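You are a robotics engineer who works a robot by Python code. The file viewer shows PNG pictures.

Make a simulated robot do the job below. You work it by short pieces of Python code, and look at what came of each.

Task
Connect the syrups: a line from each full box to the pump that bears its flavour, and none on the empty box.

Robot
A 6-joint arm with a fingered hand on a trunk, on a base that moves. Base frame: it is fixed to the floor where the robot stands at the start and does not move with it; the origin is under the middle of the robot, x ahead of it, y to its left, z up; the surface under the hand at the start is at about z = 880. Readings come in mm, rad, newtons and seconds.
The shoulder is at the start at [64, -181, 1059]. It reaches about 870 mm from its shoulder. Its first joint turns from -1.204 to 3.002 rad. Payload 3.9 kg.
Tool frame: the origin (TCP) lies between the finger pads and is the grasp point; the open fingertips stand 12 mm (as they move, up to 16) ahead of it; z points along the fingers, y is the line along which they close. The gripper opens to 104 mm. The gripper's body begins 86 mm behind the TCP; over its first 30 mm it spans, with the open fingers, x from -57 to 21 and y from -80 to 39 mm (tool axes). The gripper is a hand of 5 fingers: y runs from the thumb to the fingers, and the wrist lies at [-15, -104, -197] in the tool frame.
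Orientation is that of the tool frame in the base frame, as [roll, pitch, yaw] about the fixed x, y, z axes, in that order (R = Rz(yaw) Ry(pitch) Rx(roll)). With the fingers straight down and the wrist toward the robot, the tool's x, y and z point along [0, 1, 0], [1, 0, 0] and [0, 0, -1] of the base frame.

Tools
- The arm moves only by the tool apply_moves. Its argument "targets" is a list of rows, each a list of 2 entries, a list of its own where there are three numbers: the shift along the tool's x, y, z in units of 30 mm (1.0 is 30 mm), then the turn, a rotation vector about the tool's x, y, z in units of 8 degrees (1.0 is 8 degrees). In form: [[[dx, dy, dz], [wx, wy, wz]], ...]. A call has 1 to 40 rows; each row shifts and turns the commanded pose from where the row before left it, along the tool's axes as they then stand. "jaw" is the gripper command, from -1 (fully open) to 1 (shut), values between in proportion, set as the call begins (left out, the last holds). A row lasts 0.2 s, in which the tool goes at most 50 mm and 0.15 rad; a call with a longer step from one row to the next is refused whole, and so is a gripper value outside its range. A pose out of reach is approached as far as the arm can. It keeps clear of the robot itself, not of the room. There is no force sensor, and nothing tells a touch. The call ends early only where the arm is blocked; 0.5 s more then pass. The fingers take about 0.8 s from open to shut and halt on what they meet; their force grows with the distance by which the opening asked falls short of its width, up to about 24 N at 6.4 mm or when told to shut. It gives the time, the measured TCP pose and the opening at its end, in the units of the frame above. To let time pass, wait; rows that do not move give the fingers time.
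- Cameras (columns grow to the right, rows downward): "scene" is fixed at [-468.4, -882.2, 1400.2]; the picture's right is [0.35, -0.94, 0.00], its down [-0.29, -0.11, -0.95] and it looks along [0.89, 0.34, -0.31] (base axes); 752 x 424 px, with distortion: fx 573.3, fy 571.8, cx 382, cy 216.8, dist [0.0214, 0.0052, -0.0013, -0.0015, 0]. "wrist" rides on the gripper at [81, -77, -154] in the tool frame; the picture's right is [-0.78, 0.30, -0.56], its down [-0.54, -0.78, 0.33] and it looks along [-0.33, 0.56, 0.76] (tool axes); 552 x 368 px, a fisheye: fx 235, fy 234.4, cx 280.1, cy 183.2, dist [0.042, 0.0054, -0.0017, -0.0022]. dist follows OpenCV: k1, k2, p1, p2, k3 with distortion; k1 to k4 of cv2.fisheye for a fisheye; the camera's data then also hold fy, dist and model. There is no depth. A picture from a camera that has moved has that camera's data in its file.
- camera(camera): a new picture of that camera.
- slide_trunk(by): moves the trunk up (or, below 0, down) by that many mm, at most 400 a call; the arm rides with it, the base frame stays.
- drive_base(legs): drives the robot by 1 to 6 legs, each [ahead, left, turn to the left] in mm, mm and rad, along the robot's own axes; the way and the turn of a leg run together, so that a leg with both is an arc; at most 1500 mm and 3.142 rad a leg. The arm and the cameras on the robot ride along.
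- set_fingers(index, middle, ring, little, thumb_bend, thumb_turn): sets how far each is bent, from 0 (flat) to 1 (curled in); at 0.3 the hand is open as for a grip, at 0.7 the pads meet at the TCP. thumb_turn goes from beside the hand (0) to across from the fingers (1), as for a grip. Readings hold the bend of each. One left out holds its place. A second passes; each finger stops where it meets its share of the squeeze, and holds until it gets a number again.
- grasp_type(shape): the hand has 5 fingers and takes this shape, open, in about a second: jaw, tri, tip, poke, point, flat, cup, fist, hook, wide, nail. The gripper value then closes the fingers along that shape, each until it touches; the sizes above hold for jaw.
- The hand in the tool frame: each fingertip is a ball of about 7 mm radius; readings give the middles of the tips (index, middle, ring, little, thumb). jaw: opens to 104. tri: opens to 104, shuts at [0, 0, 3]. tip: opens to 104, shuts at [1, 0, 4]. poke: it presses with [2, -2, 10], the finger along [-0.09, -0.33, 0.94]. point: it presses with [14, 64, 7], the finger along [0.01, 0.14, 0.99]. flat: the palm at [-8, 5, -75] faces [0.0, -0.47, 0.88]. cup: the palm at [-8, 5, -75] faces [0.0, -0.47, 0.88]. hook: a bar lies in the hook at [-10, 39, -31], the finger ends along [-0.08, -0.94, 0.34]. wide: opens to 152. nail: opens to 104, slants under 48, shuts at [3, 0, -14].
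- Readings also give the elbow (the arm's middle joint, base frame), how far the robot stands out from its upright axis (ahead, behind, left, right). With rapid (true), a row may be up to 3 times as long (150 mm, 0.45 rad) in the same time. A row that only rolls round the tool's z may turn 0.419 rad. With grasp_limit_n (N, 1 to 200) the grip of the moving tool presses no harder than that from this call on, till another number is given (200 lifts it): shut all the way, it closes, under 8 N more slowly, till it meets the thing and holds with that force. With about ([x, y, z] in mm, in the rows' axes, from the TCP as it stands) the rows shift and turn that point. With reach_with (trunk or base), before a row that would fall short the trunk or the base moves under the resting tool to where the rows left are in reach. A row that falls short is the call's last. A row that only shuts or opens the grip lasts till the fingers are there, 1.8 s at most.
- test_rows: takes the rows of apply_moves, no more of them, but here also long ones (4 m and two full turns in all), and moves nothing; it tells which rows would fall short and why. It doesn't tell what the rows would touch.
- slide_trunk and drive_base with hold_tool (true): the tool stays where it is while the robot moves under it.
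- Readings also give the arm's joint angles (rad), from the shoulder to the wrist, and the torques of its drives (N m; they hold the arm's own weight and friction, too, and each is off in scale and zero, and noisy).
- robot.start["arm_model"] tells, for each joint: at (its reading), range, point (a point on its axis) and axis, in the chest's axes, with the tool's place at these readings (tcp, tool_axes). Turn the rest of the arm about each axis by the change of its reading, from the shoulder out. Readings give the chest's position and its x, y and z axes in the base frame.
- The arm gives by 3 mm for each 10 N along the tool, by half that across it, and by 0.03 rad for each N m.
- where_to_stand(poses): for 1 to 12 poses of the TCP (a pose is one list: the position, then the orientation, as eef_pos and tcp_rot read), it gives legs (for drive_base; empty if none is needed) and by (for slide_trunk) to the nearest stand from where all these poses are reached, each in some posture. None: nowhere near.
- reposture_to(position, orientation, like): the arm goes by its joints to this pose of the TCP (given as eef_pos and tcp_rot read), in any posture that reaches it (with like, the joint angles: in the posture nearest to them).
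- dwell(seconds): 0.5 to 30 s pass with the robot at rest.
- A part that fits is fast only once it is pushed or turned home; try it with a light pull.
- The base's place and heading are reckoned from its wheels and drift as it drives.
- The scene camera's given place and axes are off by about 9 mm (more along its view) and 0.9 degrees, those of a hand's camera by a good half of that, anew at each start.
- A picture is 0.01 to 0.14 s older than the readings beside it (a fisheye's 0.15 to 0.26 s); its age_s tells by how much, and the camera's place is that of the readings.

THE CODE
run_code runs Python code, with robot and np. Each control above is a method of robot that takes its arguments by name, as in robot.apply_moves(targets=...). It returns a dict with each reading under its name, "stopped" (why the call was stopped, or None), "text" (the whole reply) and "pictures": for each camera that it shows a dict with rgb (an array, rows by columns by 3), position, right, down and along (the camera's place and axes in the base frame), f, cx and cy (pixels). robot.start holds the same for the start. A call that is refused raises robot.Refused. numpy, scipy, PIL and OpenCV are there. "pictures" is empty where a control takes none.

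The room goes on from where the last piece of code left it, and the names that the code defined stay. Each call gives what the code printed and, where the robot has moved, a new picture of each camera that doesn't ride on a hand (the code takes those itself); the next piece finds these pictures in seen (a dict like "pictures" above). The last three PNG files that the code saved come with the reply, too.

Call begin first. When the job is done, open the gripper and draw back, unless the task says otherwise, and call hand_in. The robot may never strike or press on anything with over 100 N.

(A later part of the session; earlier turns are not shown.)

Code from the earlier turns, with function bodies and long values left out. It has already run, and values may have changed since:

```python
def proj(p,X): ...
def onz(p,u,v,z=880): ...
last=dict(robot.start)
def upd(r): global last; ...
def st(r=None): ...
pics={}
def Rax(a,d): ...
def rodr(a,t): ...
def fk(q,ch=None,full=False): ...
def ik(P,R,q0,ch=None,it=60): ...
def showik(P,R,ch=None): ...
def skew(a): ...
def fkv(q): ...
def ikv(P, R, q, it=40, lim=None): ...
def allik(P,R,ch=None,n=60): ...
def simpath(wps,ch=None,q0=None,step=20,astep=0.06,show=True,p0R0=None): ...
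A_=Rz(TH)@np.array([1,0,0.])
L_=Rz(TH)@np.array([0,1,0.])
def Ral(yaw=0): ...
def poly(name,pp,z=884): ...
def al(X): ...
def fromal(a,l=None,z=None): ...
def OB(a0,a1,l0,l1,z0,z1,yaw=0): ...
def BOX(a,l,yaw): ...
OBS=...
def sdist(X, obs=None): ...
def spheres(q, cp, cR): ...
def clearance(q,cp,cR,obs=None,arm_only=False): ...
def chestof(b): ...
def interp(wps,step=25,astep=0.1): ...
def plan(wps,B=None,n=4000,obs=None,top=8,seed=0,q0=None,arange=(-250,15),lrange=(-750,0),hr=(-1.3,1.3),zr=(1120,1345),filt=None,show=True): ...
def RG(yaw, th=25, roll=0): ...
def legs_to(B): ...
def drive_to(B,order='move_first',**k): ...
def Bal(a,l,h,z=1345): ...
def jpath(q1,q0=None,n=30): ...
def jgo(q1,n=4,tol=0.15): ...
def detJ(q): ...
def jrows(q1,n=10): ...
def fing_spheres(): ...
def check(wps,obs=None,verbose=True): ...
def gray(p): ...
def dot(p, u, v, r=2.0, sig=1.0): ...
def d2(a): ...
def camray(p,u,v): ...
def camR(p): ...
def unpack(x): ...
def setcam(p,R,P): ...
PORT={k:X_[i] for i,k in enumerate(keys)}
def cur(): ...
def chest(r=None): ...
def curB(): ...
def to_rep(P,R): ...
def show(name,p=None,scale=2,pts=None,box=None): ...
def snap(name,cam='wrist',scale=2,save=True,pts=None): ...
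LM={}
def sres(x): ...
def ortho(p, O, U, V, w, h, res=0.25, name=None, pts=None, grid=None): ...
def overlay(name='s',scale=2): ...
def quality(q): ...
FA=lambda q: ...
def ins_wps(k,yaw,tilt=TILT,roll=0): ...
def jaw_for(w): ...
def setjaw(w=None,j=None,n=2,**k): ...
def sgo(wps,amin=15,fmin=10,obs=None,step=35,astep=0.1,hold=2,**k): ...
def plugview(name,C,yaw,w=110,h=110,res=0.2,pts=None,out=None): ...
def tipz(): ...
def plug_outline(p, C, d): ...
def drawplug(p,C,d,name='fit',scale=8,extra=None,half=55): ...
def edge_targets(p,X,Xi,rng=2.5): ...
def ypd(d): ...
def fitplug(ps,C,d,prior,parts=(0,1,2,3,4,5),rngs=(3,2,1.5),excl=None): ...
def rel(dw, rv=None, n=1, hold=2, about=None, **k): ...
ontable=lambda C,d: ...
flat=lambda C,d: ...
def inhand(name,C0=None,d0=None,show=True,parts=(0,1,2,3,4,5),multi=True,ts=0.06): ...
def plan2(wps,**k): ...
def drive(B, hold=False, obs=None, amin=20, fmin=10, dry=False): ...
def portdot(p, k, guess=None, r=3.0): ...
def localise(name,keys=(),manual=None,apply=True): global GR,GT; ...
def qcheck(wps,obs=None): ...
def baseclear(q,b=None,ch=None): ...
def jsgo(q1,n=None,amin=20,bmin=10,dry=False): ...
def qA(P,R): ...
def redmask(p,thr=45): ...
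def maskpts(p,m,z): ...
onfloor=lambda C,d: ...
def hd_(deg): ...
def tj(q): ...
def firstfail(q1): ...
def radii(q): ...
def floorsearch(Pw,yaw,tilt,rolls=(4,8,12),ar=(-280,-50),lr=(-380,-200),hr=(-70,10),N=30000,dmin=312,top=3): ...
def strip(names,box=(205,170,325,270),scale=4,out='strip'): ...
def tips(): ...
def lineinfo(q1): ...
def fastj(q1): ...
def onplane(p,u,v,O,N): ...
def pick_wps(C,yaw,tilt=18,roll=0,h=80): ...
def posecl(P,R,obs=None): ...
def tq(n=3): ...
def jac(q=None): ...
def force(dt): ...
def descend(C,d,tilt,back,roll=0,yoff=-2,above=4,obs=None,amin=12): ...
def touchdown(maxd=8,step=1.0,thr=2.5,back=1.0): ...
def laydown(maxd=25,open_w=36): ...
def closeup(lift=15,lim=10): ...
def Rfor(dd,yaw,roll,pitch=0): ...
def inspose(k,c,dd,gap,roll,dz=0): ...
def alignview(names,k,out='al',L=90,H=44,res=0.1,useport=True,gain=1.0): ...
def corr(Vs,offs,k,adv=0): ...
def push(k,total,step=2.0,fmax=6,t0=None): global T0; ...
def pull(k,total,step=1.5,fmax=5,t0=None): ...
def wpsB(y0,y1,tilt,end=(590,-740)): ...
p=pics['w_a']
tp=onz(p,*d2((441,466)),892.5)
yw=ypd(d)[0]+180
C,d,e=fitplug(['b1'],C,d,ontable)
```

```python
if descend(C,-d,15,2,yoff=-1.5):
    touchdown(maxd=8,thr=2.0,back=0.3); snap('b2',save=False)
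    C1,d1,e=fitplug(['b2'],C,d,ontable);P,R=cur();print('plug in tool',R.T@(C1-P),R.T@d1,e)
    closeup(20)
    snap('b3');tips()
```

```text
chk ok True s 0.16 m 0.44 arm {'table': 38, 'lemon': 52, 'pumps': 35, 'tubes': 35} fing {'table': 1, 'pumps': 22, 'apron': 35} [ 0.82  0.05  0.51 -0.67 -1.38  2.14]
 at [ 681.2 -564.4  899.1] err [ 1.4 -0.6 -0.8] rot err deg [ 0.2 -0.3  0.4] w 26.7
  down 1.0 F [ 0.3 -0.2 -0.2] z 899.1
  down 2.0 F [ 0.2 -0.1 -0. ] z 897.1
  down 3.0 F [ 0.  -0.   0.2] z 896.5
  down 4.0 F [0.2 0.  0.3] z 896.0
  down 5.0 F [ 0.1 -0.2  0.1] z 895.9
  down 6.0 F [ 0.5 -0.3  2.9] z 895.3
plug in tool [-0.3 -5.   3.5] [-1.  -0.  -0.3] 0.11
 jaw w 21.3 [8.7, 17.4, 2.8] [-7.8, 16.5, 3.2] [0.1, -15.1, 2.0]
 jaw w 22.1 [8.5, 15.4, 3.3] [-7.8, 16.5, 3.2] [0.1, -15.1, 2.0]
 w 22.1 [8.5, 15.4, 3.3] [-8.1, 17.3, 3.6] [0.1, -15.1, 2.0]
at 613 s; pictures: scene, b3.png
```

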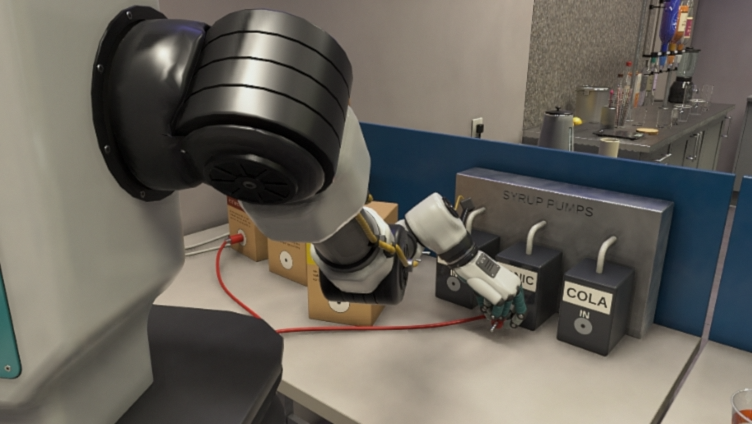

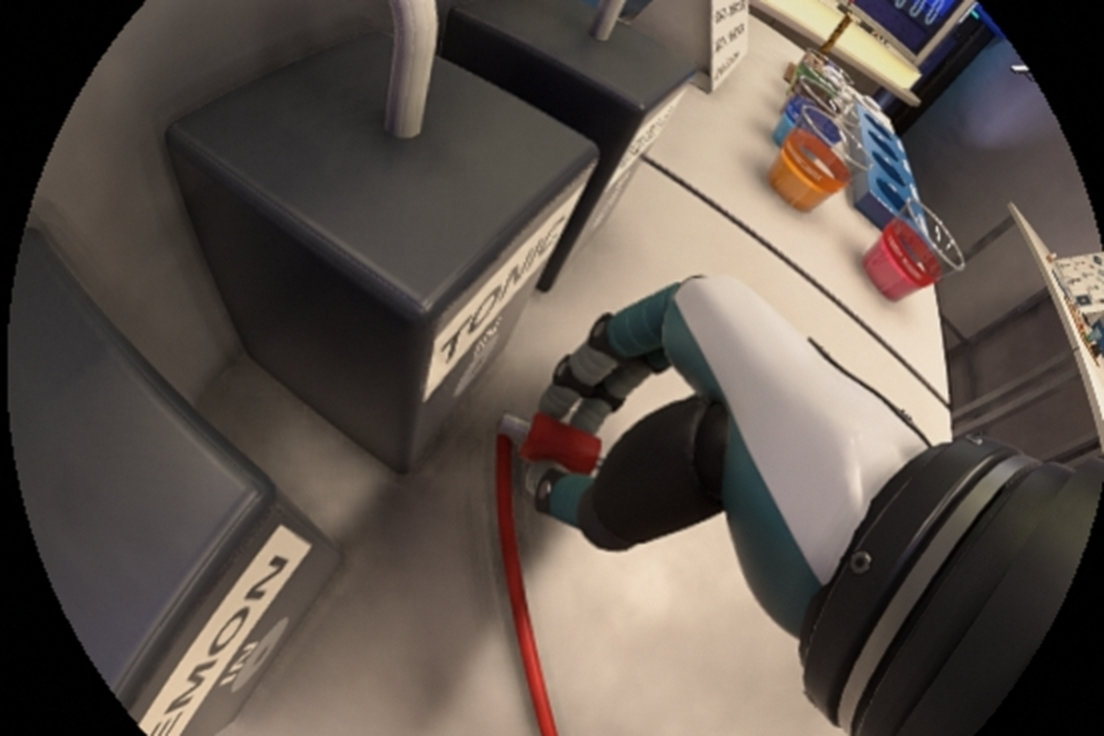

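```python
ok=sgo([(fromal(655,-590,935),RG(35,15,0)),(fromal(625,-630,975),RG(75,15,0)),(fromal(600,-660,1020),RG(115,15,0))],step=15,astep=0.07)
snap('b4');tips()
```

```text
chk ok True s 0.20 m 0.45 arm {'table': 51, 'lemon': 56, 'pumps': 35, 'tubes': 38} fing {'table': 15, 'pumps': 23} [ 0.06  0.96  1.83  0.99 -1.08  0.4 ]
 at [ 599.3 -659.2 1020.4] err [-0.7  0.8  0.4] rot err deg [-0.4  0.1  0. ] w 21.0
 w 21.0 [9.2, 15.6, 4.7] [-8.1, 17.3, 3.6] [0.1, -15.1, 2.0]
at 619 s; pictures: scene, b4.png
```

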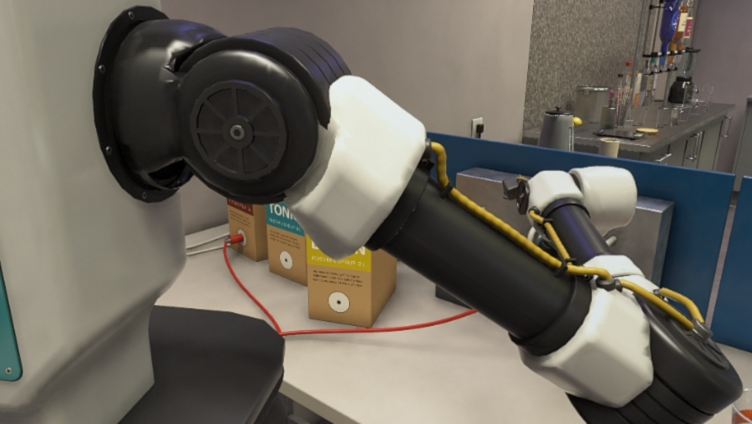

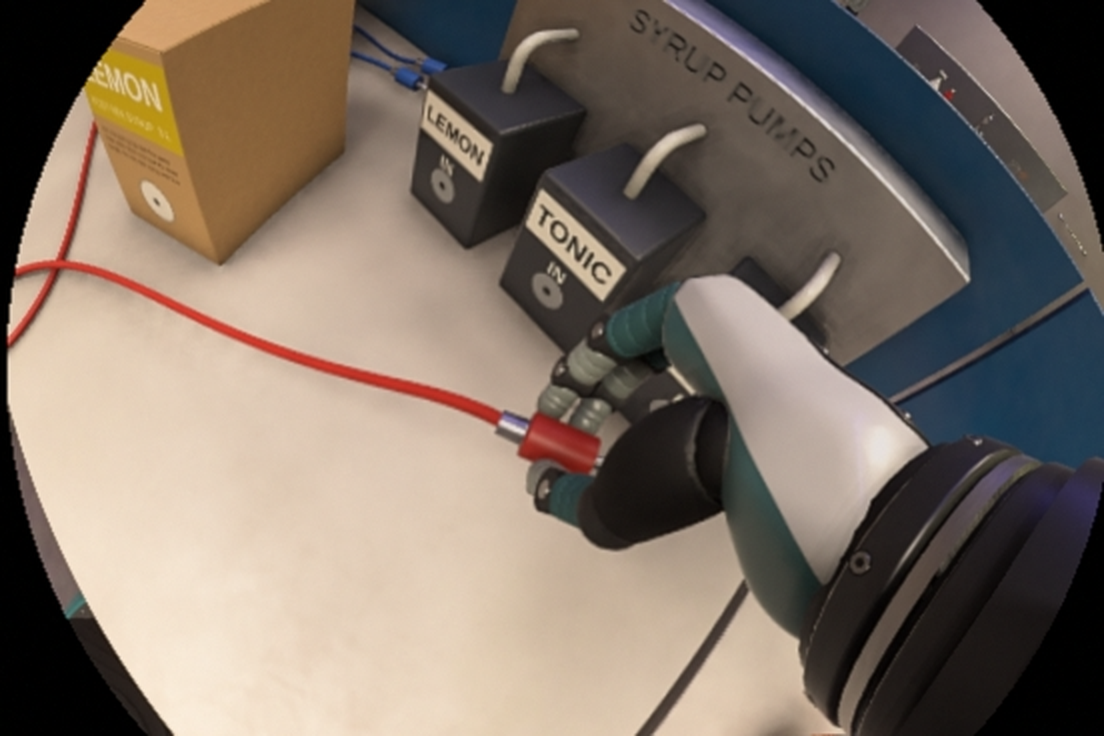

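```python
ok=sgo([(fromal(590,-630,1100),RG(115,15,0)),(fromal(585,-600,1190),RG(115,15,-10))],step=15,astep=0.07)
snap('b4');tips()
```

```text
chk ok True s 0.13 m 0.39 arm {} fing {} [ 0.27  1.07  2.12  0.98 -1.25  0.69]
 at [ 585.5 -600.5 1190.2] err [ 0.5 -0.5  0.2] rot err deg [ 0.2  0.1 -0.3] w 20.8
 w 20.8 [9.2, 15.6, 4.7] [-9.1, 17.2, 3.8] [0.1, -15.1, 2.0]
at 622 s; pictures: scene, b4.png
```

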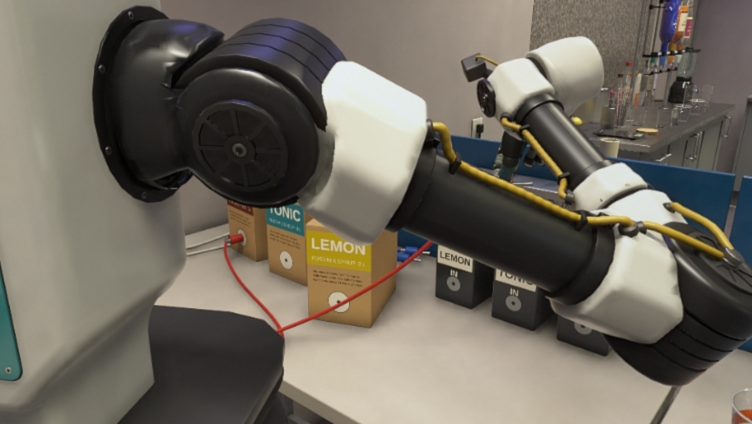

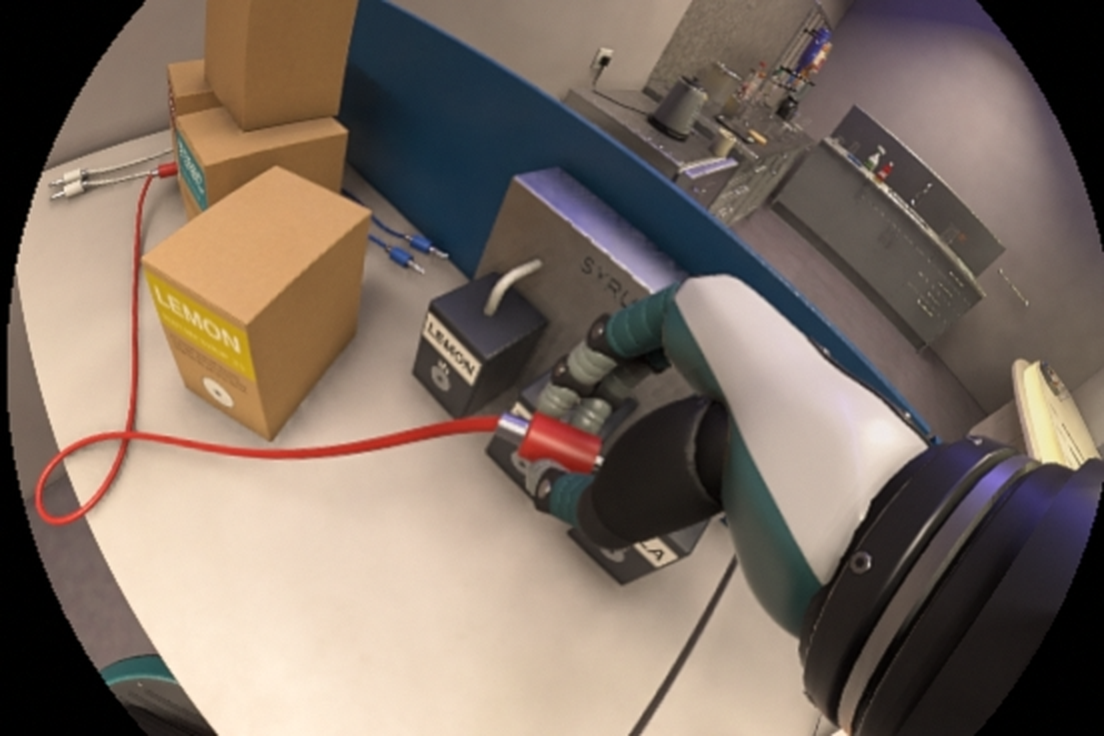

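```python
for tgt in [(fromal(540,-520,1300),RG(115,15,-25)),(fromal(560,-540,1330),RG(115,15,-25)),(fromal(520,-500,1330),RG(115,15,-35))]:
    check([tgt])
ok=sgo([(fromal(540,-520,1300),RG(115,15,-25))],step=12,astep=0.06)
snap('b4');tips()
```

```text
chk ok True s 0.12 m 0.17 arm {} fing {} [ 0.61  0.56  2.34  0.6  -1.7   0.6 ]
 chk ok True s 0.12 m 0.24 arm {} fing {} [ 0.68  0.71  2.27  0.75 -1.65  0.65]
 chk ok True s 0.11 m 0.08 arm {} fing {} [ 0.63  0.37  2.43  0.4  -1.71  0.48]
 chk ok True s 0.12 m 0.17 arm {} fing {} [ 0.61  0.56  2.34  0.6  -1.7   0.6 ]
 at [ 540.  -518.2 1299.3] err [ 0.   1.8 -0.7] rot err deg [-0.1  0.2 -0.1] w 20.3
 w 20.3 [9.2, 15.6, 4.7] [-9.1, 17.2, 3.8] [0.1, -15.1, 2.0]
at 626 s; pictures: scene, b4.png
```

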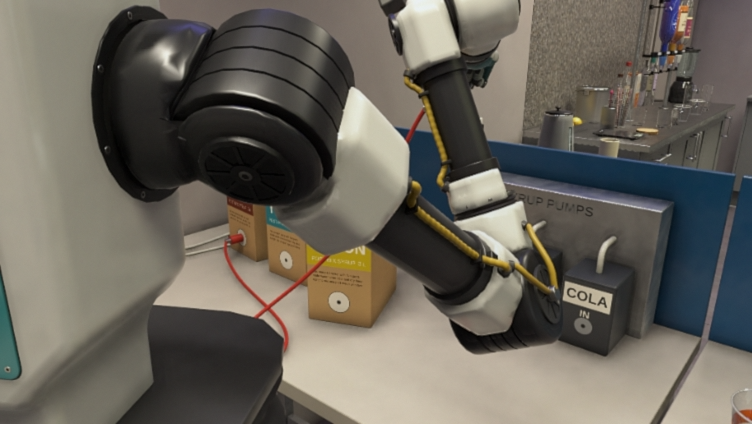

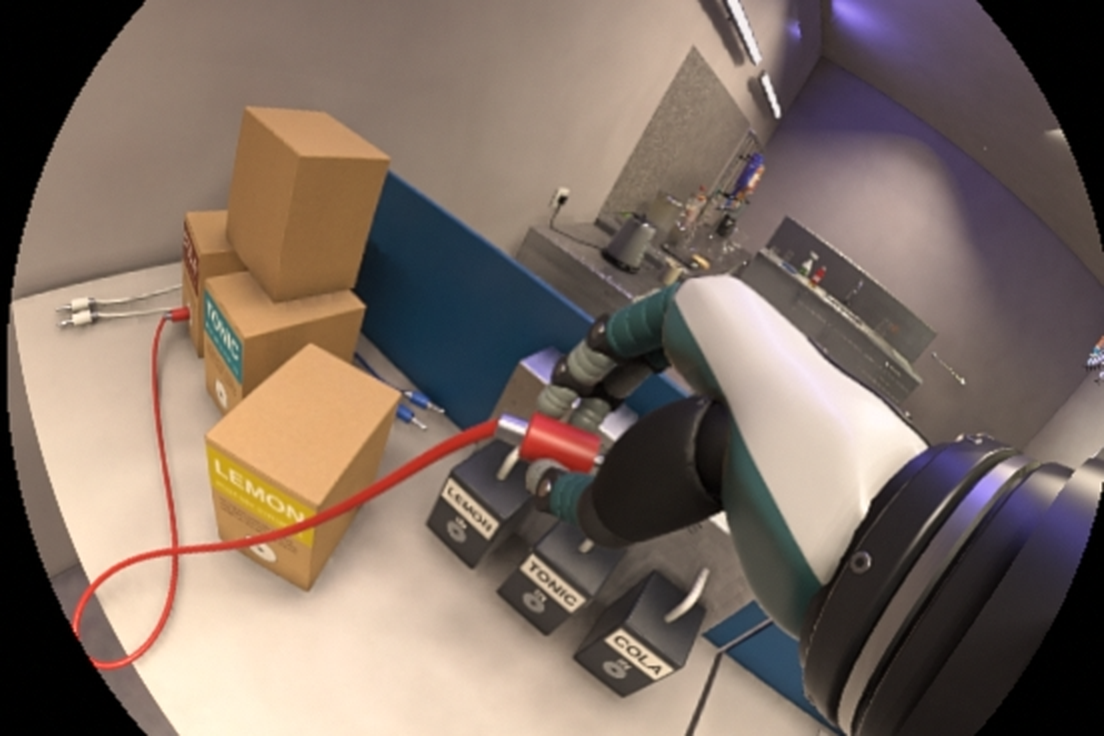

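```python
for tgt in [(fromal(500,-680,1300),RG(115,15,-35)),(fromal(500,-700,1300),RG(100,15,-35)),(fromal(480,-700,1280),RG(90,15,-35))]:
    check([tgt])
ok=sgo([(fromal(500,-680,1310),RG(100,15,-35))],step=12,astep=0.06)
snap('b4');tips()
```

```text
IK FAIL at [ 530.  -558.6 1299.5] [ 0.13  1.49  0.    2.43  0.77 -0.9   1.21]
 chk ok False s 0.09 m 0.10 arm {} fing {} [ 0.42  0.95  2.41  0.76 -1.4   0.84]
 IK FAIL at [ 527.7 -574.1 1299.5] [ 0.4   0.97  0.    2.48  0.76 -1.45  0.9 ]
 chk ok False s 0.00 m 0.06 arm {} fing {} [ 0.24  1.26  2.45  0.72 -1.16  1.11]
 IK FAIL at [ 521.6 -574.1 1293.4] [ 0.35  0.97  0.    2.51  0.66 -1.47  0.95]
 chk ok False s 0.04 m 0.03 arm {} fing {} [ 0.33  1.03  2.48  0.65 -1.39  0.99]
 IK FAIL at [ 526.7 -572.1 1302.9] [ 0.13  1.49  0.    2.48  0.7  -0.99  1.29]
 chk ok False s 0.03 m 0.06 arm {} fing {} [ 0.32  1.13  2.46  0.72 -1.29  1.02]
NOT MOVED
 w 20.3 [9.2, 15.6, 4.7] [-9.1, 17.2, 3.8] [0.1, -15.1, 2.0]
at 626 s; pictures: b4.png
```

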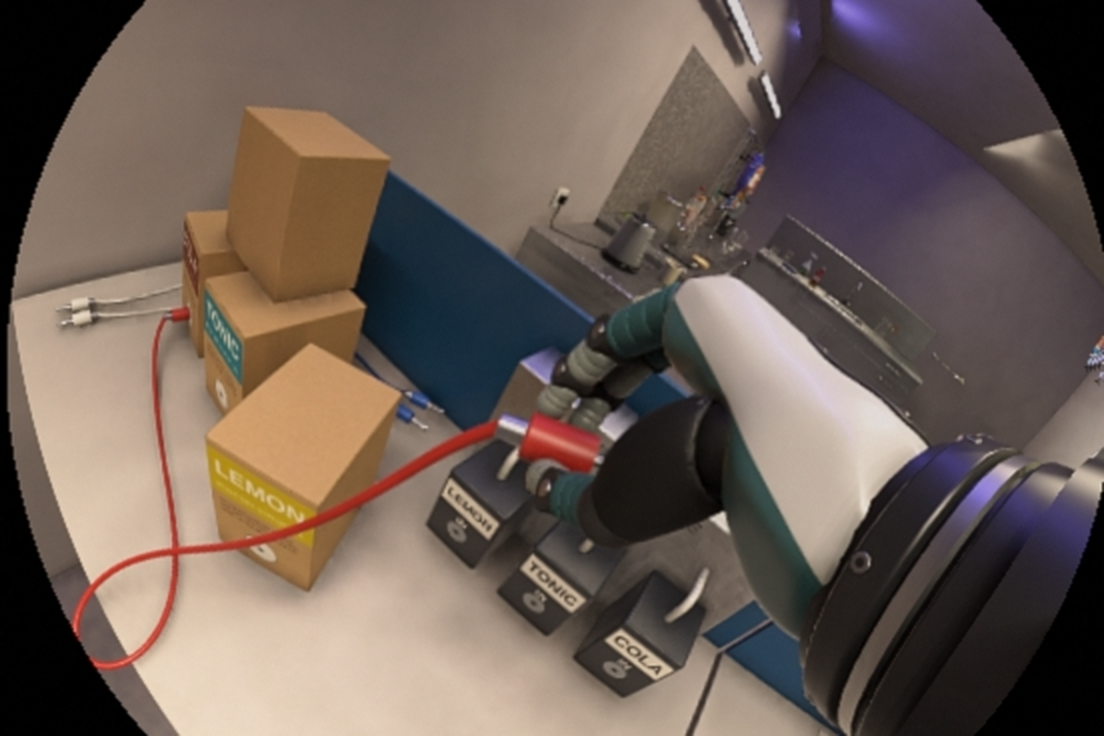

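```python
B=curB()
ok=drive(Bal(-200,-600,B[2]),hold=True)
if ok:
    tips()
    for tgt in [(fromal(470,-680,1310),RG(105,15,-30)),(fromal(470,-720,1300),RG(100,15,-25))]:
        check([tgt])
    ok=sgo([(fromal(470,-660,1320),RG(105,15,-30))],step=12,astep=0.06)
snap('b4');tips()
```

```text
drive chk s 0.16 m 0.17 {} {} tcp end [ 531.9 -522.9 1302. ] [ 0.97  0.31  1.56  0.43 -1.42  0.18]
 base [-198.6 -593.3] 0.206 tcp [ 538.6 -519.4 1298.7] stop None w 19.4
 w 19.4 [8.2, 15.4, 3.0] [-8.9, 15.8, 3.9] [0.9, -14.5, 2.2]
 chk ok True s 0.08 m 0.42 arm {} fing {} [ 0.35  1.2   2.1   0.77 -1.05  0.86]
 IK FAIL at [ 470. -720. 1300.] [-0.1   1.86  0.    2.09  0.91 -0.56  1.37]
 chk ok False s 0.02 m 0.44 arm {} fing {} [ 0.26  1.37  2.07  0.84 -0.99  0.99]
 chk ok True s 0.16 m 0.43 arm {} fing {} [ 0.54  0.94  2.09  0.69 -1.28  0.7 ]
 at [ 467.1 -662.3 1319.7] err [-2.9 -2.3 -0.3] rot err deg [-0.3 -0.1 -0. ] w 18.6
 w 18.6 [7.8, 16.1, 3.3] [-8.1, 17.0, 4.4] [0.2, -15.1, 2.3]
at 635 s; pictures: scene, b4.png
```

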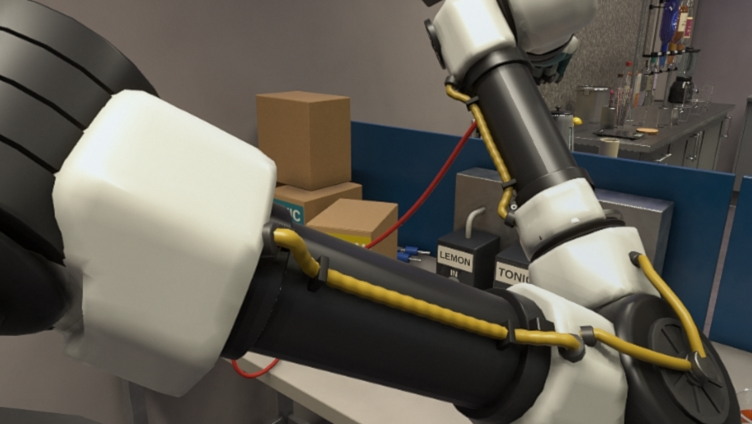

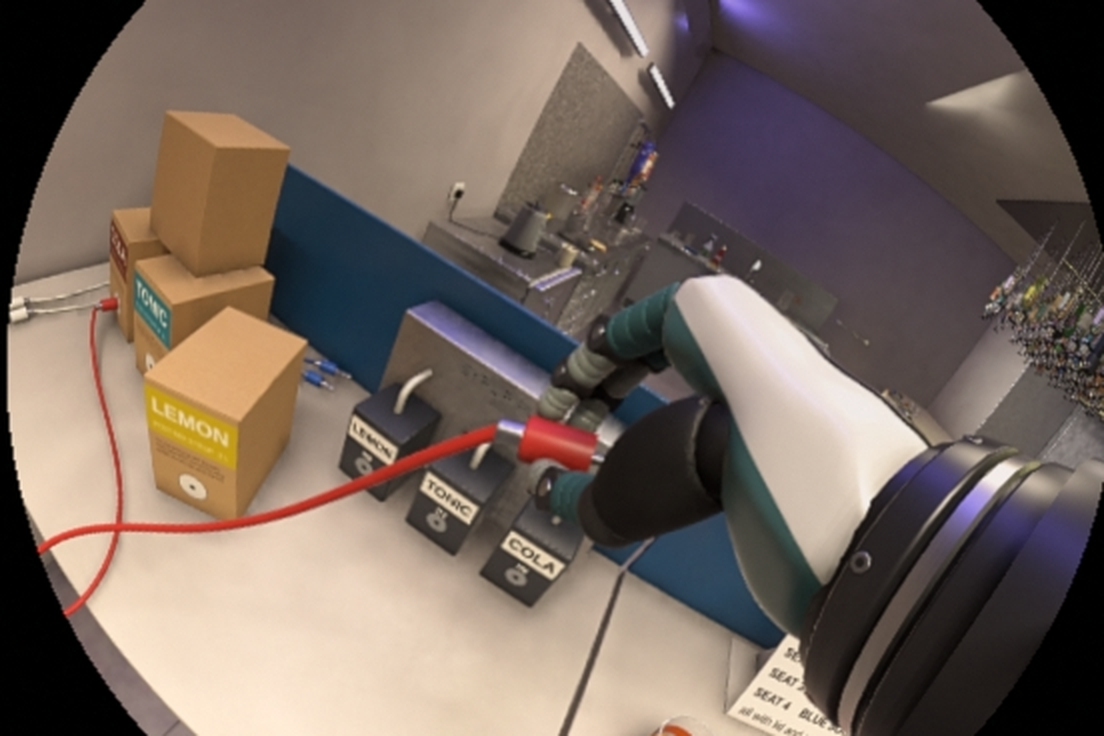

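```python
for tgt in [(fromal(450,-780,1320),RG(60,15,-30)),(fromal(470,-780,1320),RG(70,15,-30)),(fromal(480,-780,1320),RG(70,0,-30))]:
    check([tgt])
T0=tq(2)
ok=sgo([(fromal(470,-740,1320),RG(80,15,-30))],step=12,astep=0.05)
snap('b4');tips()
```

```text
chk ok True s 0.11 m 0.21 arm {} fing {} [ 0.58  0.74  2.13 -0.08 -1.8   0.91]
 chk ok True s 0.06 m 0.36 arm {} fing {} [ 0.4   1.09  2.14  0.29 -1.54  1.16]
 chk ok True s 0.16 m 0.26 arm {} fing {} [ 0.73  0.58  1.94 -0.23 -1.75  0.54]
 chk ok True s 0.10 m 0.37 arm {} fing {} [ 0.46  0.99  2.14  0.36 -1.49  1.01]
 at [ 469.5 -739.7 1320.9] err [-0.5  0.3  0.9] rot err deg [ 0.5  0.1 -0.1] w 14.5
 w 14.5 [7.2, 13.7, 4.9] [-9.3, 15.0, 3.9] [0.0, -12.5, 2.8]
at 638 s; pictures: scene, b4.png
```

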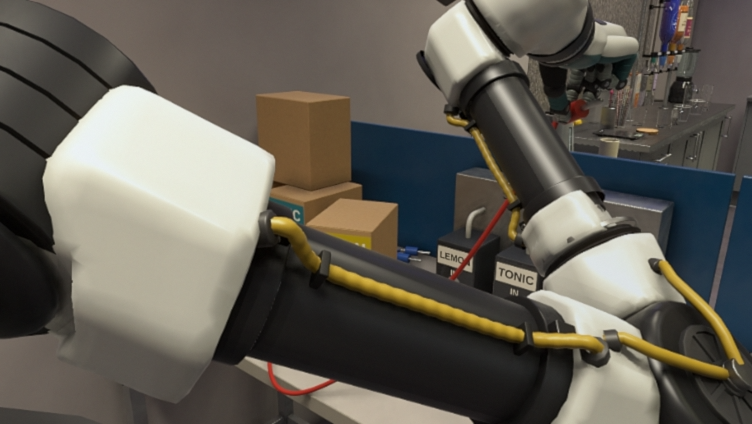

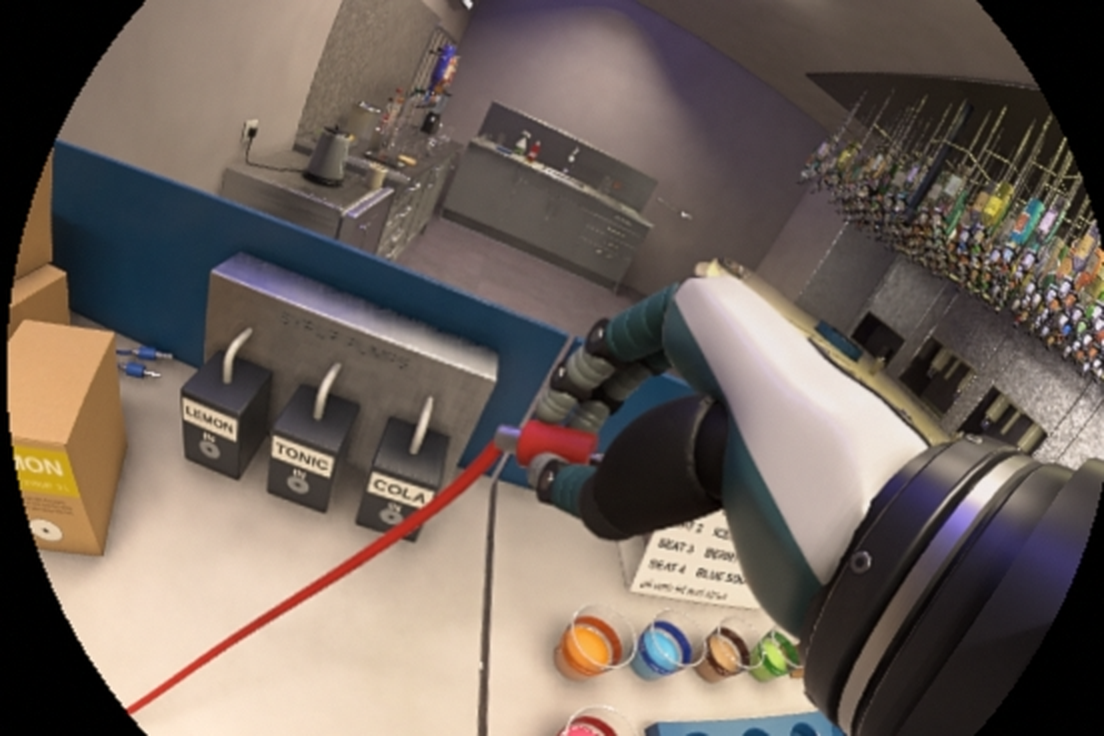

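```python
ok=sgo([(fromal(560,-760,1150),RG(85,15,-15)),(fromal(620,-770,990),RG(90,12,0)),(fromal(630,-770,925),RG(95,10,0))],step=22,astep=0.06)
snap('b4');tips()
```

```text
IK FAIL at [ 624. -770.  964.] [ 1.03  0.54  0.    0.37  0.48 -0.83 -0.04]
 chk ok False s 0.00 m 0.24 arm {} fing {'table': 27} [ 1.1   0.54  0.28  0.47 -0.8  -0.04]
NOT MOVED
 w 14.5 [7.2, 13.7, 4.9] [-9.3, 15.0, 3.9] [0.0, -12.5, 2.8]
at 638 s; pictures: b4.png
```

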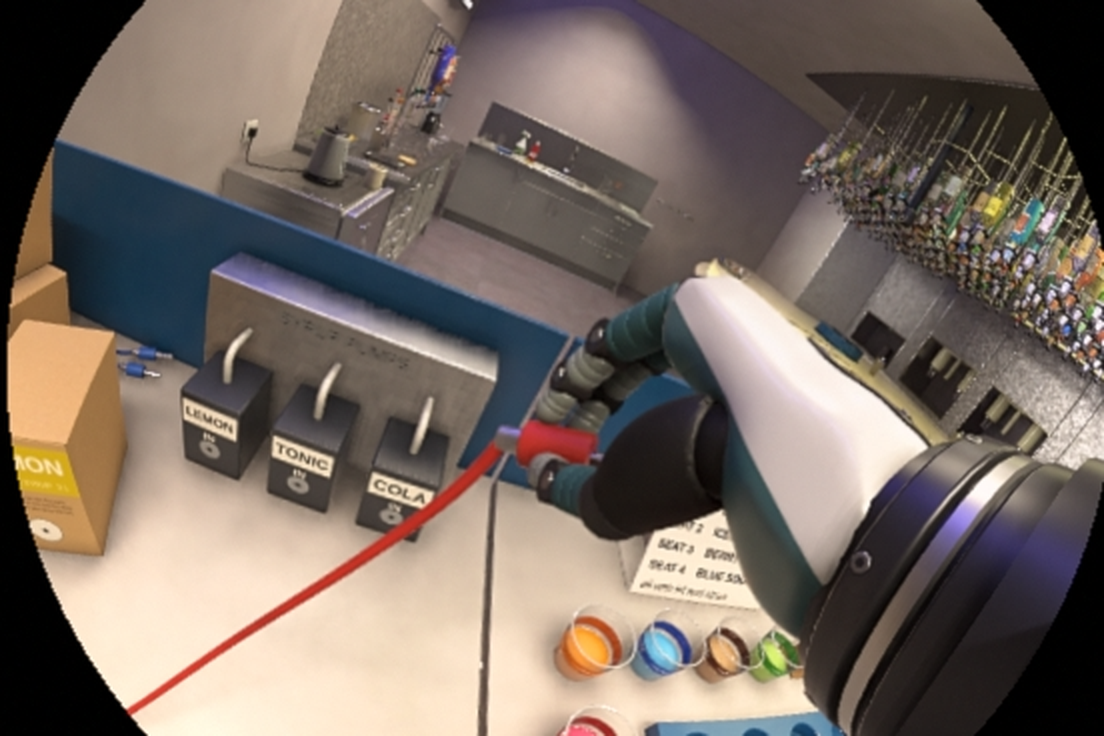

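```python
B=curB()
for z_ in (1250,1180,1130):
    plan([(fromal(630,-780,1250-(1345-z_)),RG(90,12,-10)),(fromal(630,-800,950),RG(100,12,0)),(fromal(630,-800,896),RG(100,12,0))],B=np.r_[B[:3],z_],n=40,filt=FA,top=1)
ok=sgo([(fromal(630,-780,1250),RG(90,12,-10))],step=18,astep=0.06)
snap('b4');tips()
```

```text
none at step 9 of 13 [ 630. -800.  950.]
a,l [-198.4 -593.4] h 0.21 z 1180 | sc 0.68 s 0.09 m 0.57 cl 34 [ 1.14  0.72  1.13  0.48 -1.42  0.23] [ 1.13  0.7   0.61  0.65 -1.15 -0.17]
a,l [-198.4 -593.4] h 0.21 z 1130 | sc 0.76 s 0.15 m 0.56 cl 32 [ 1.13  0.77  1.22  0.53 -1.44  0.27] [ 1.11  0.76  0.85  0.69 -1.31 -0.06]
 chk ok True s 0.10 m 0.37 arm {} fing {} [ 1.13  0.66  1.02  0.4  -1.36  0.19]
 at [ 632.5 -780.8 1251.2] err [ 2.5 -0.8  1.2] rot err deg [-0.2 -0.2 -0.1] w 16.1
 w 16.1 [8.6, 13.6, 2.6] [-9.3, 15.0, 3.9] [1.2, -10.8, 1.6]
at 642 s; pictures: scene, b4.png
```

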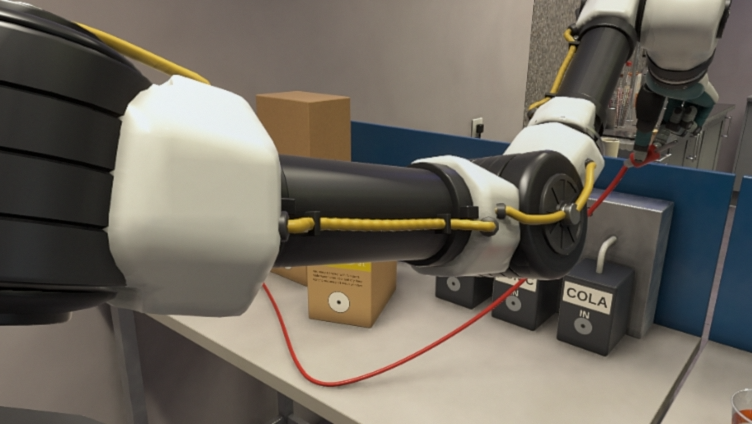

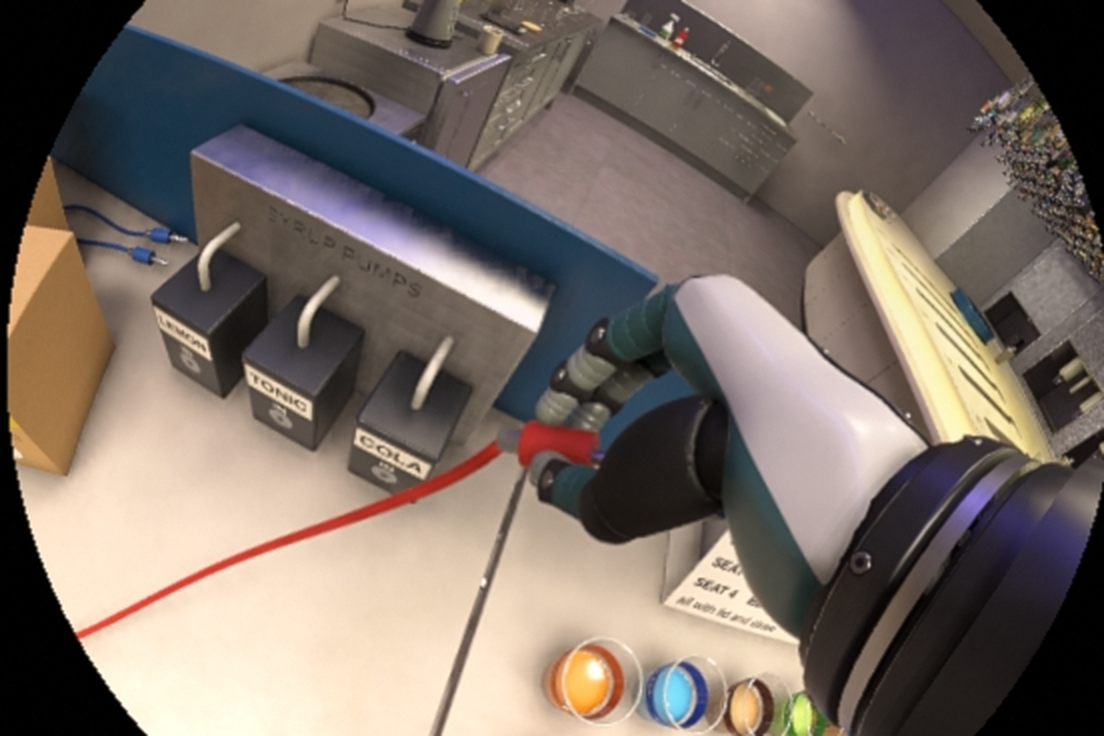

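```python
upd(robot.slide_trunk(by=-200)); print(al(cur()[0]),curB());tips()
ok=sgo([(fromal(640,-815,980),RG(100,5,0)),(fromal(645,-820,912),RG(110,0,0))],step=18,astep=0.06,fmin=5)
snap('b4');tips()
```

```text
[ 630.7 -780.3 1053. ] [-380.8 -496.3    0.2 1152.1]
 w 13.5 [7.8, 13.1, 4.0] [-9.3, 15.0, 3.9] [0.7, -11.4, 1.5]
 chk ok True s 0.10 m 0.56 arm {'table': 58, 'cups': 38} fing {'table': 16} [ 1.27  0.69  0.6   0.5  -1.23 -0.4 ]
 at [ 645.5 -820.1  909.9] err [ 0.5 -0.1 -2.1] rot err deg [0.1 0.1 0.2] w 13.4
 w 13.4 [7.8, 13.1, 4.0] [-9.3, 15.0, 3.9] [1.1, -12.4, 2.4]
at 649 s; pictures: scene, b4.png
```

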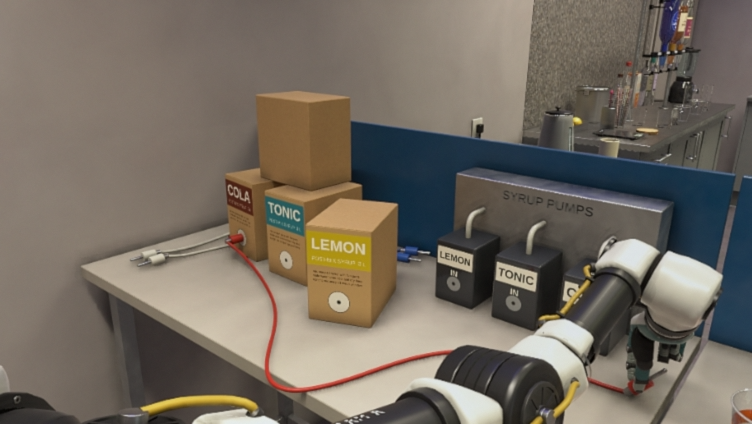

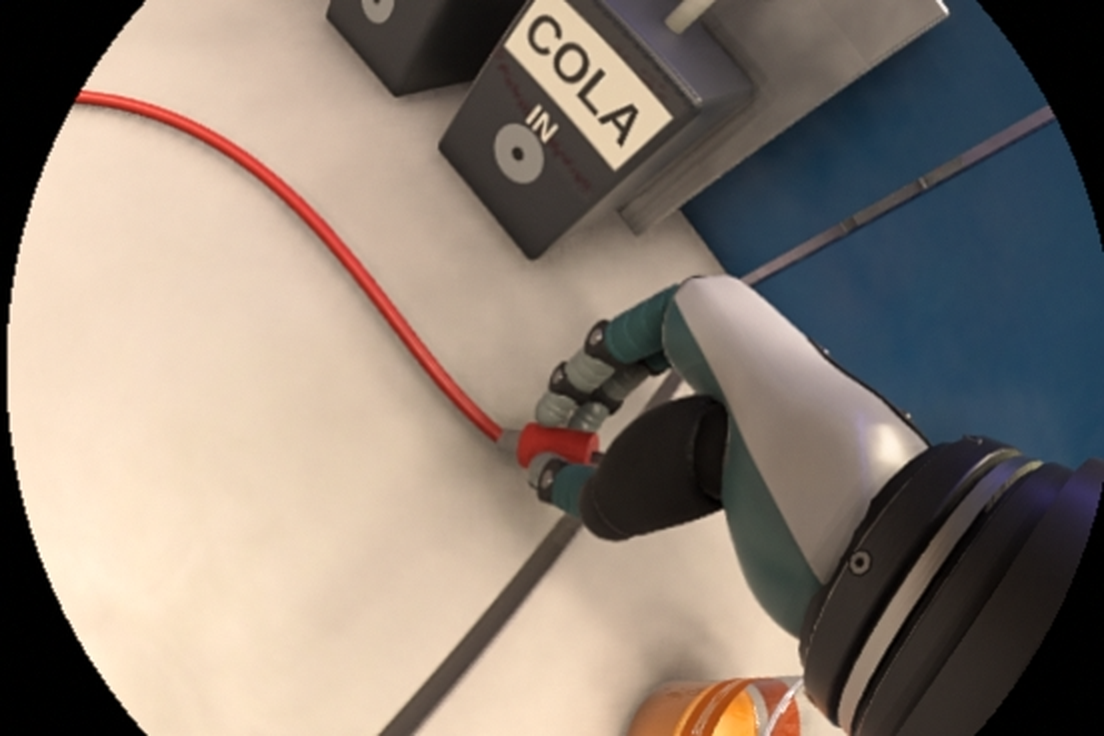

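```python
print(OBS['cups'])
for pos in [(600,-730),(570,-730)]:
  for yw in (150,165):
    print(pos,yw);check([(fromal(620,-780,915),RG(125,8,0)),(fromal(*pos,910),RG(yw,15,0))])
for yw in (-30,-15,0):
    w=pick_wps((590,-730),yw,20,h=50)+ins_wps('pc',0,20,25)[1:]
    print(yw);plan2(w,arange=(-200,15),lrange=(-700,-50),top=2,n=3000)
```

```text
(array([  545. , -1212.5,   945. ]), array([205. , 287.5,  65. ]), 0)
(600, -730) 150
 IK FAIL at [ 617.5 -773.8  914.4] [ 1.43  0.68  0.    0.39  0.69 -1.38 -0.72]
 chk ok False s 0.04 m 0.44 arm {'table': 56, 'pumps': 49, 'cups': 38} fing {'table': 11} [ 1.37  0.69  0.47  0.7  -1.36 -0.65]
(600, -730) 165
 IK FAIL at [ 618.3 -775.8  914.6] [ 1.36  0.69  0.    0.49  0.73 -1.41 -0.69]
 chk ok False s 0.04 m 0.44 arm {'table': 56, 'pumps': 49, 'cups': 38} fing {'table': 11} [ 1.37  0.69  0.47  0.7  -1.36 -0.65]
(570, -730) 150
 IK FAIL at [ 595.  -755.   912.5] [ 1.39  0.68  0.    0.45  0.78 -1.51 -0.8 ]
 chk ok False s 0.00 m 0.30 arm {'table': 55, 'pumps': 49, 'cups': 38} fing {'table': 11} [ 1.43  0.68  0.38  0.74 -1.45 -0.79]
(570, -730) 165
 IK FAIL at [ 611.7 -771.7  914.2] [ 1.52  0.67  0.    0.25  0.67 -1.37 -0.83]
 chk ok False s 0.01 m 0.25 arm {'table': 56, 'pumps': 49, 'cups': 38} fing {'table': 11} [ 1.49  0.68  0.29  0.66 -1.34 -0.76]
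-30
a,l [  15.  -442.7] h -0.27 z 1320 | sc 0.82 s 0.16 m 0.24 cl 91 [ 0.7  -0.07  0.96 -0.78 -1.77  2.21] [ 0.97  0.05  0.58 -0.22 -1.27  1.82]
a,l [  15.  -391.1] h -0.28 z 1300 | sc 0.80 s 0.16 m 0.23 cl 91 [ 0.71  0.02  1.02 -0.71 -1.78  2.12] [ 1.    0.13  0.59 -0.15 -1.29  1.73]
-15
a,l [   7.  -464.6] h -0.16 z 1343 | sc 1.13 s 0.19 m 0.33 cl 91 [ 0.52  0.01  1.18 -0.72 -1.68  2.03] [ 0.88  0.12  0.66 -0.18 -1.28  1.87]
a,l [  15.  -435.2] h -0.21 z 1332 | sc 1.12 s 0.19 m 0.34 cl 90 [ 0.53  0.01  1.2  -0.72 -1.66  1.97] [ 0.9   0.11  0.65 -0.17 -1.29  1.82]
0
a,l [  12.3 -487. ] h -0.13 z 1345 | sc 1.41 s 0.23 m 0.42 cl 85 [ 0.39  0.02  1.39 -0.68 -1.58  1.81] [ 0.81  0.12  0.77 -0.18 -1.34  1.9 ]
a,l [  15.  -471.3] h -0.06 z 1345 | sc 1.31 s 0.27 m 0.37 cl 81 [ 0.33  0.13  1.47 -0.58 -1.63  1.84] [ 0.73  0.22  0.91 -0.1  -1.4   1.9 ]
at 649 s; pictures: none, as the robot has not moved
```

```python
w1=[(fromal(645,-820,912),RG(110,0,0)),(fromal(610,-770,915),RG(135,8,0)),(fromal(580,-715,900),RG(168,12,0)),(fromal(580,-715,980),RG(168,12,0))]
w2=[(fromal(580,-690,1000),RG(80,15,0))]+pick_wps((580,-715),-12,20,h=50)+ins_wps('pc',0,20,25)[1:]
plan2(w1,arange=(-200,15),lrange=(-700,-50),top=2,n=3000)
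plan2(w1+w2,arange=(-100,15),lrange=(-700,-250),hr=(-0.6,0.6),top=3,n=3000);
```

```text
a,l [  15.  -528.1] h 0.21 z 1345 | sc 1.14 s 0.18 m 0.61 cl 53 [-0.28  1.11  1.56  0.93 -0.65  0.29] [ 0.12  1.07  1.51  1.69 -1.38 -0.84]
a,l [ -96.1 -693.8] h 0.53 z 1334 | sc 1.13 s 0.17 m 0.66 cl 53 [-0.18  1.08  1.4   0.8  -0.73  0.53] [ 0.29  1.04  1.25  1.57 -1.35 -0.74]
a,l [ -17.5 -591.5] h 0.02 z 1345 | sc 0.85 s 0.19 m 0.24 cl 42 [ 0.4   0.5   1.3   0.56 -1.1  -0.14] [ 0.88  0.1   0.63 -0.24 -1.32  2.07]
a,l [ -15.5 -539.3] h 0.00 z 1345 | sc 0.82 s 0.16 m 0.24 cl 53 [ 0.39  0.59  1.25  0.68 -1.06 -0.22] [ 0.84  0.17  0.71 -0.17 -1.33  1.99]
a,l [ -18.8 -576.7] h -0.02 z 1341 | sc 0.79 s 0.16 m 0.23 cl 51 [ 0.45  0.48  1.26  0.56 -1.11 -0.2 ] [ 0.92  0.08  0.57 -0.25 -1.29  2.05]
at 649 s; pictures: none, as the robot has not moved
```

```python
ok=drive(Bal(-10,-545,-0.01),hold=True,fmin=5)
if ok:
    upd(robot.slide_trunk(by=float(last['trunk travel left (down, up)'][1]),hold_tool=True));st();print(al(cur()[0]),curB());tips()
snap('b4')
```

```text
hold IK fails at 17 [-0.12  1.64  0.    1.67  1.37 -0.73  0.41]
at 649 s; pictures: b4.png
```

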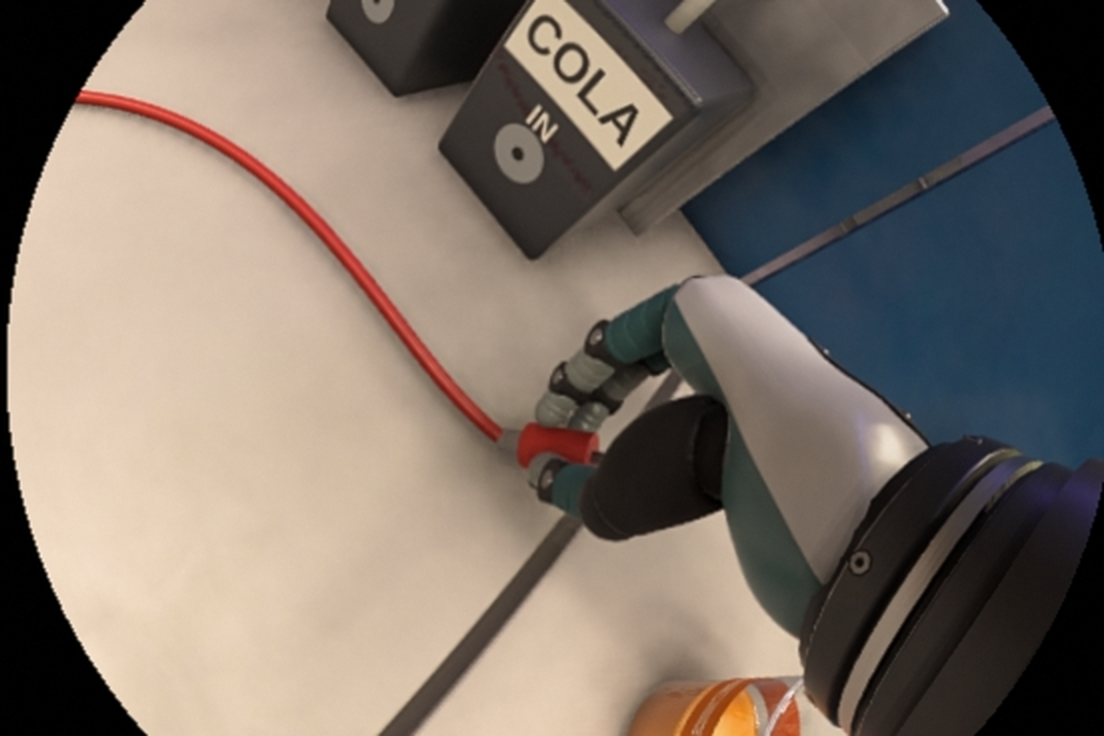

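```python
P,R=cur()
for Bt in [Bal(-135,-575,0.206,1152),Bal(-135,-575,0.1,1152),Bal(-135,-575,0.1,1260),Bal(-80,-560,0.1,1260),Bal(-80,-560,-0.01,1260),Bal(-80,-560,-0.01,1345),Bal(-10,-545,-0.01,1345)]:
    plan([(P,R),(P+[0,0,1],R)],B=Bt,n=30,filt=FA,top=1)
```

```text
a,l [-135. -575.] h 0.21 z 1152 | sc 0.52 s 0.21 m 0.65 cl 15 [ 0.78  0.9   1.21  0.82 -1.35 -0.11] [ 0.78  0.9   1.21  0.82 -1.35 -0.11]
a,l [-135. -575.] h 0.10 z 1152 | sc 0.87 s 0.23 m 0.61 cl 35 [ 0.97  0.68  1.09  0.63 -1.4  -0.23] [ 0.97  0.68  1.09  0.63 -1.4  -0.23]
a,l [-135. -575.] h 0.10 z 1260 | sc 0.90 s 0.13 m 0.65 cl 53 [ 0.94  0.58  0.68  0.58 -1.08 -0.41] [ 0.94  0.58  0.69  0.58 -1.08 -0.41]
a,l [ -80. -560.] h 0.10 z 1260 | sc 0.90 s 0.27 m 0.82 cl 36 [ 0.57  0.7   1.2   0.72 -1.19 -0.17] [ 0.57  0.71  1.2   0.72 -1.19 -0.17]
a,l [ -80. -560.] h -0.01 z 1260 | sc 1.15 s 0.26 m 0.79 cl 51 [ 0.75  0.52  1.05  0.58 -1.21 -0.3 ] [ 0.75  0.52  1.06  0.58 -1.22 -0.3 ]
a,l [ -80. -560.] h -0.01 z 1345 | sc 0.98 s 0.15 m 0.66 cl 53 [ 0.79  0.45  0.7   0.59 -0.95 -0.47] [ 0.79  0.45  0.7   0.59 -0.96 -0.46]
a,l [ -10. -545.] h -0.01 z 1345 | sc 1.22 s 0.32 m 0.93 cl 53 [ 0.39  0.57  1.26  0.66 -1.07 -0.22] [ 0.39  0.57  1.27  0.66 -1.07 -0.22]
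at 649 s; pictures: none, as the robot has not moved
```

```python
def trunk(z,hold=True):
    by=min(z-curB()[3],last['trunk travel left (down, up)'][1])
    if abs(by)>3: r=upd(robot.slide_trunk(by=float(by),hold_tool=hold));print(' trunk',curB()[3].round(),al(cur()[0]),r['stopped'])
for (a_,l_,h_,z_) in [(-170,-585,0.14,1200),(-120,-570,0.06,1275),(-60,-555,-0.01,1350),(-10,-545,-0.01,1350)]:
    if not drive(Bal(a_,l_,h_),hold=True,fmin=5,amin=25):break
    trunk(z_)
tips();snap('b4')
```

```text
drive chk s 0.09 m 0.54 {'table': 59, 'cups': 43} {'table': 19} tcp end [ 643.2 -813.4  915.5] [ 1.12  0.65  0.86  0.55 -1.33 -0.31]
 base [-172.6 -588.5] 0.138 tcp [ 646.1 -819.   908.8] stop None w 13.9
 trunk 1200.0 [ 646.1 -818.3  908.5] None
 drive chk s 0.13 m 0.64 {'cups': 29} {'table': 20} tcp end [ 639.1 -819.1  916.6] [ 0.86  0.62  1.09  0.6  -1.33 -0.24]
 base [-113.9 -569.4] 0.054 tcp [ 645.2 -819.4  910.2] stop None w 13.8
 trunk 1277.0 [ 645.5 -819.6  909.8] None
 drive chk s 0.19 m 0.79 {'cups': 35} {'table': 20} tcp end [ 642.7 -823.3  916.2] [ 0.63  0.55  1.19  0.6  -1.21 -0.23]
 base [ -58.5 -559.2] -0.005 tcp [ 646.2 -818.   909.4] stop None w 13.8
 trunk 1349.0 [ 647.3 -817.9  909.5] None
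 drive chk s 0.23 m 0.89 {'table': 58, 'cups': 34} {'table': 18} tcp end [ 645.7 -823.5  914.6] [ 0.39  0.57  1.27  0.65 -1.07 -0.22]
 base [ -13.6 -538.2] -0.004 tcp [ 646.4 -818.2  909.7] stop None w 15.5
 w 15.5 [8.0, 13.0, 2.3] [-7.7, 14.6, 4.2] [0.1, -10.9, 1.8]
at 663 s; pictures: scene, b4.png
```

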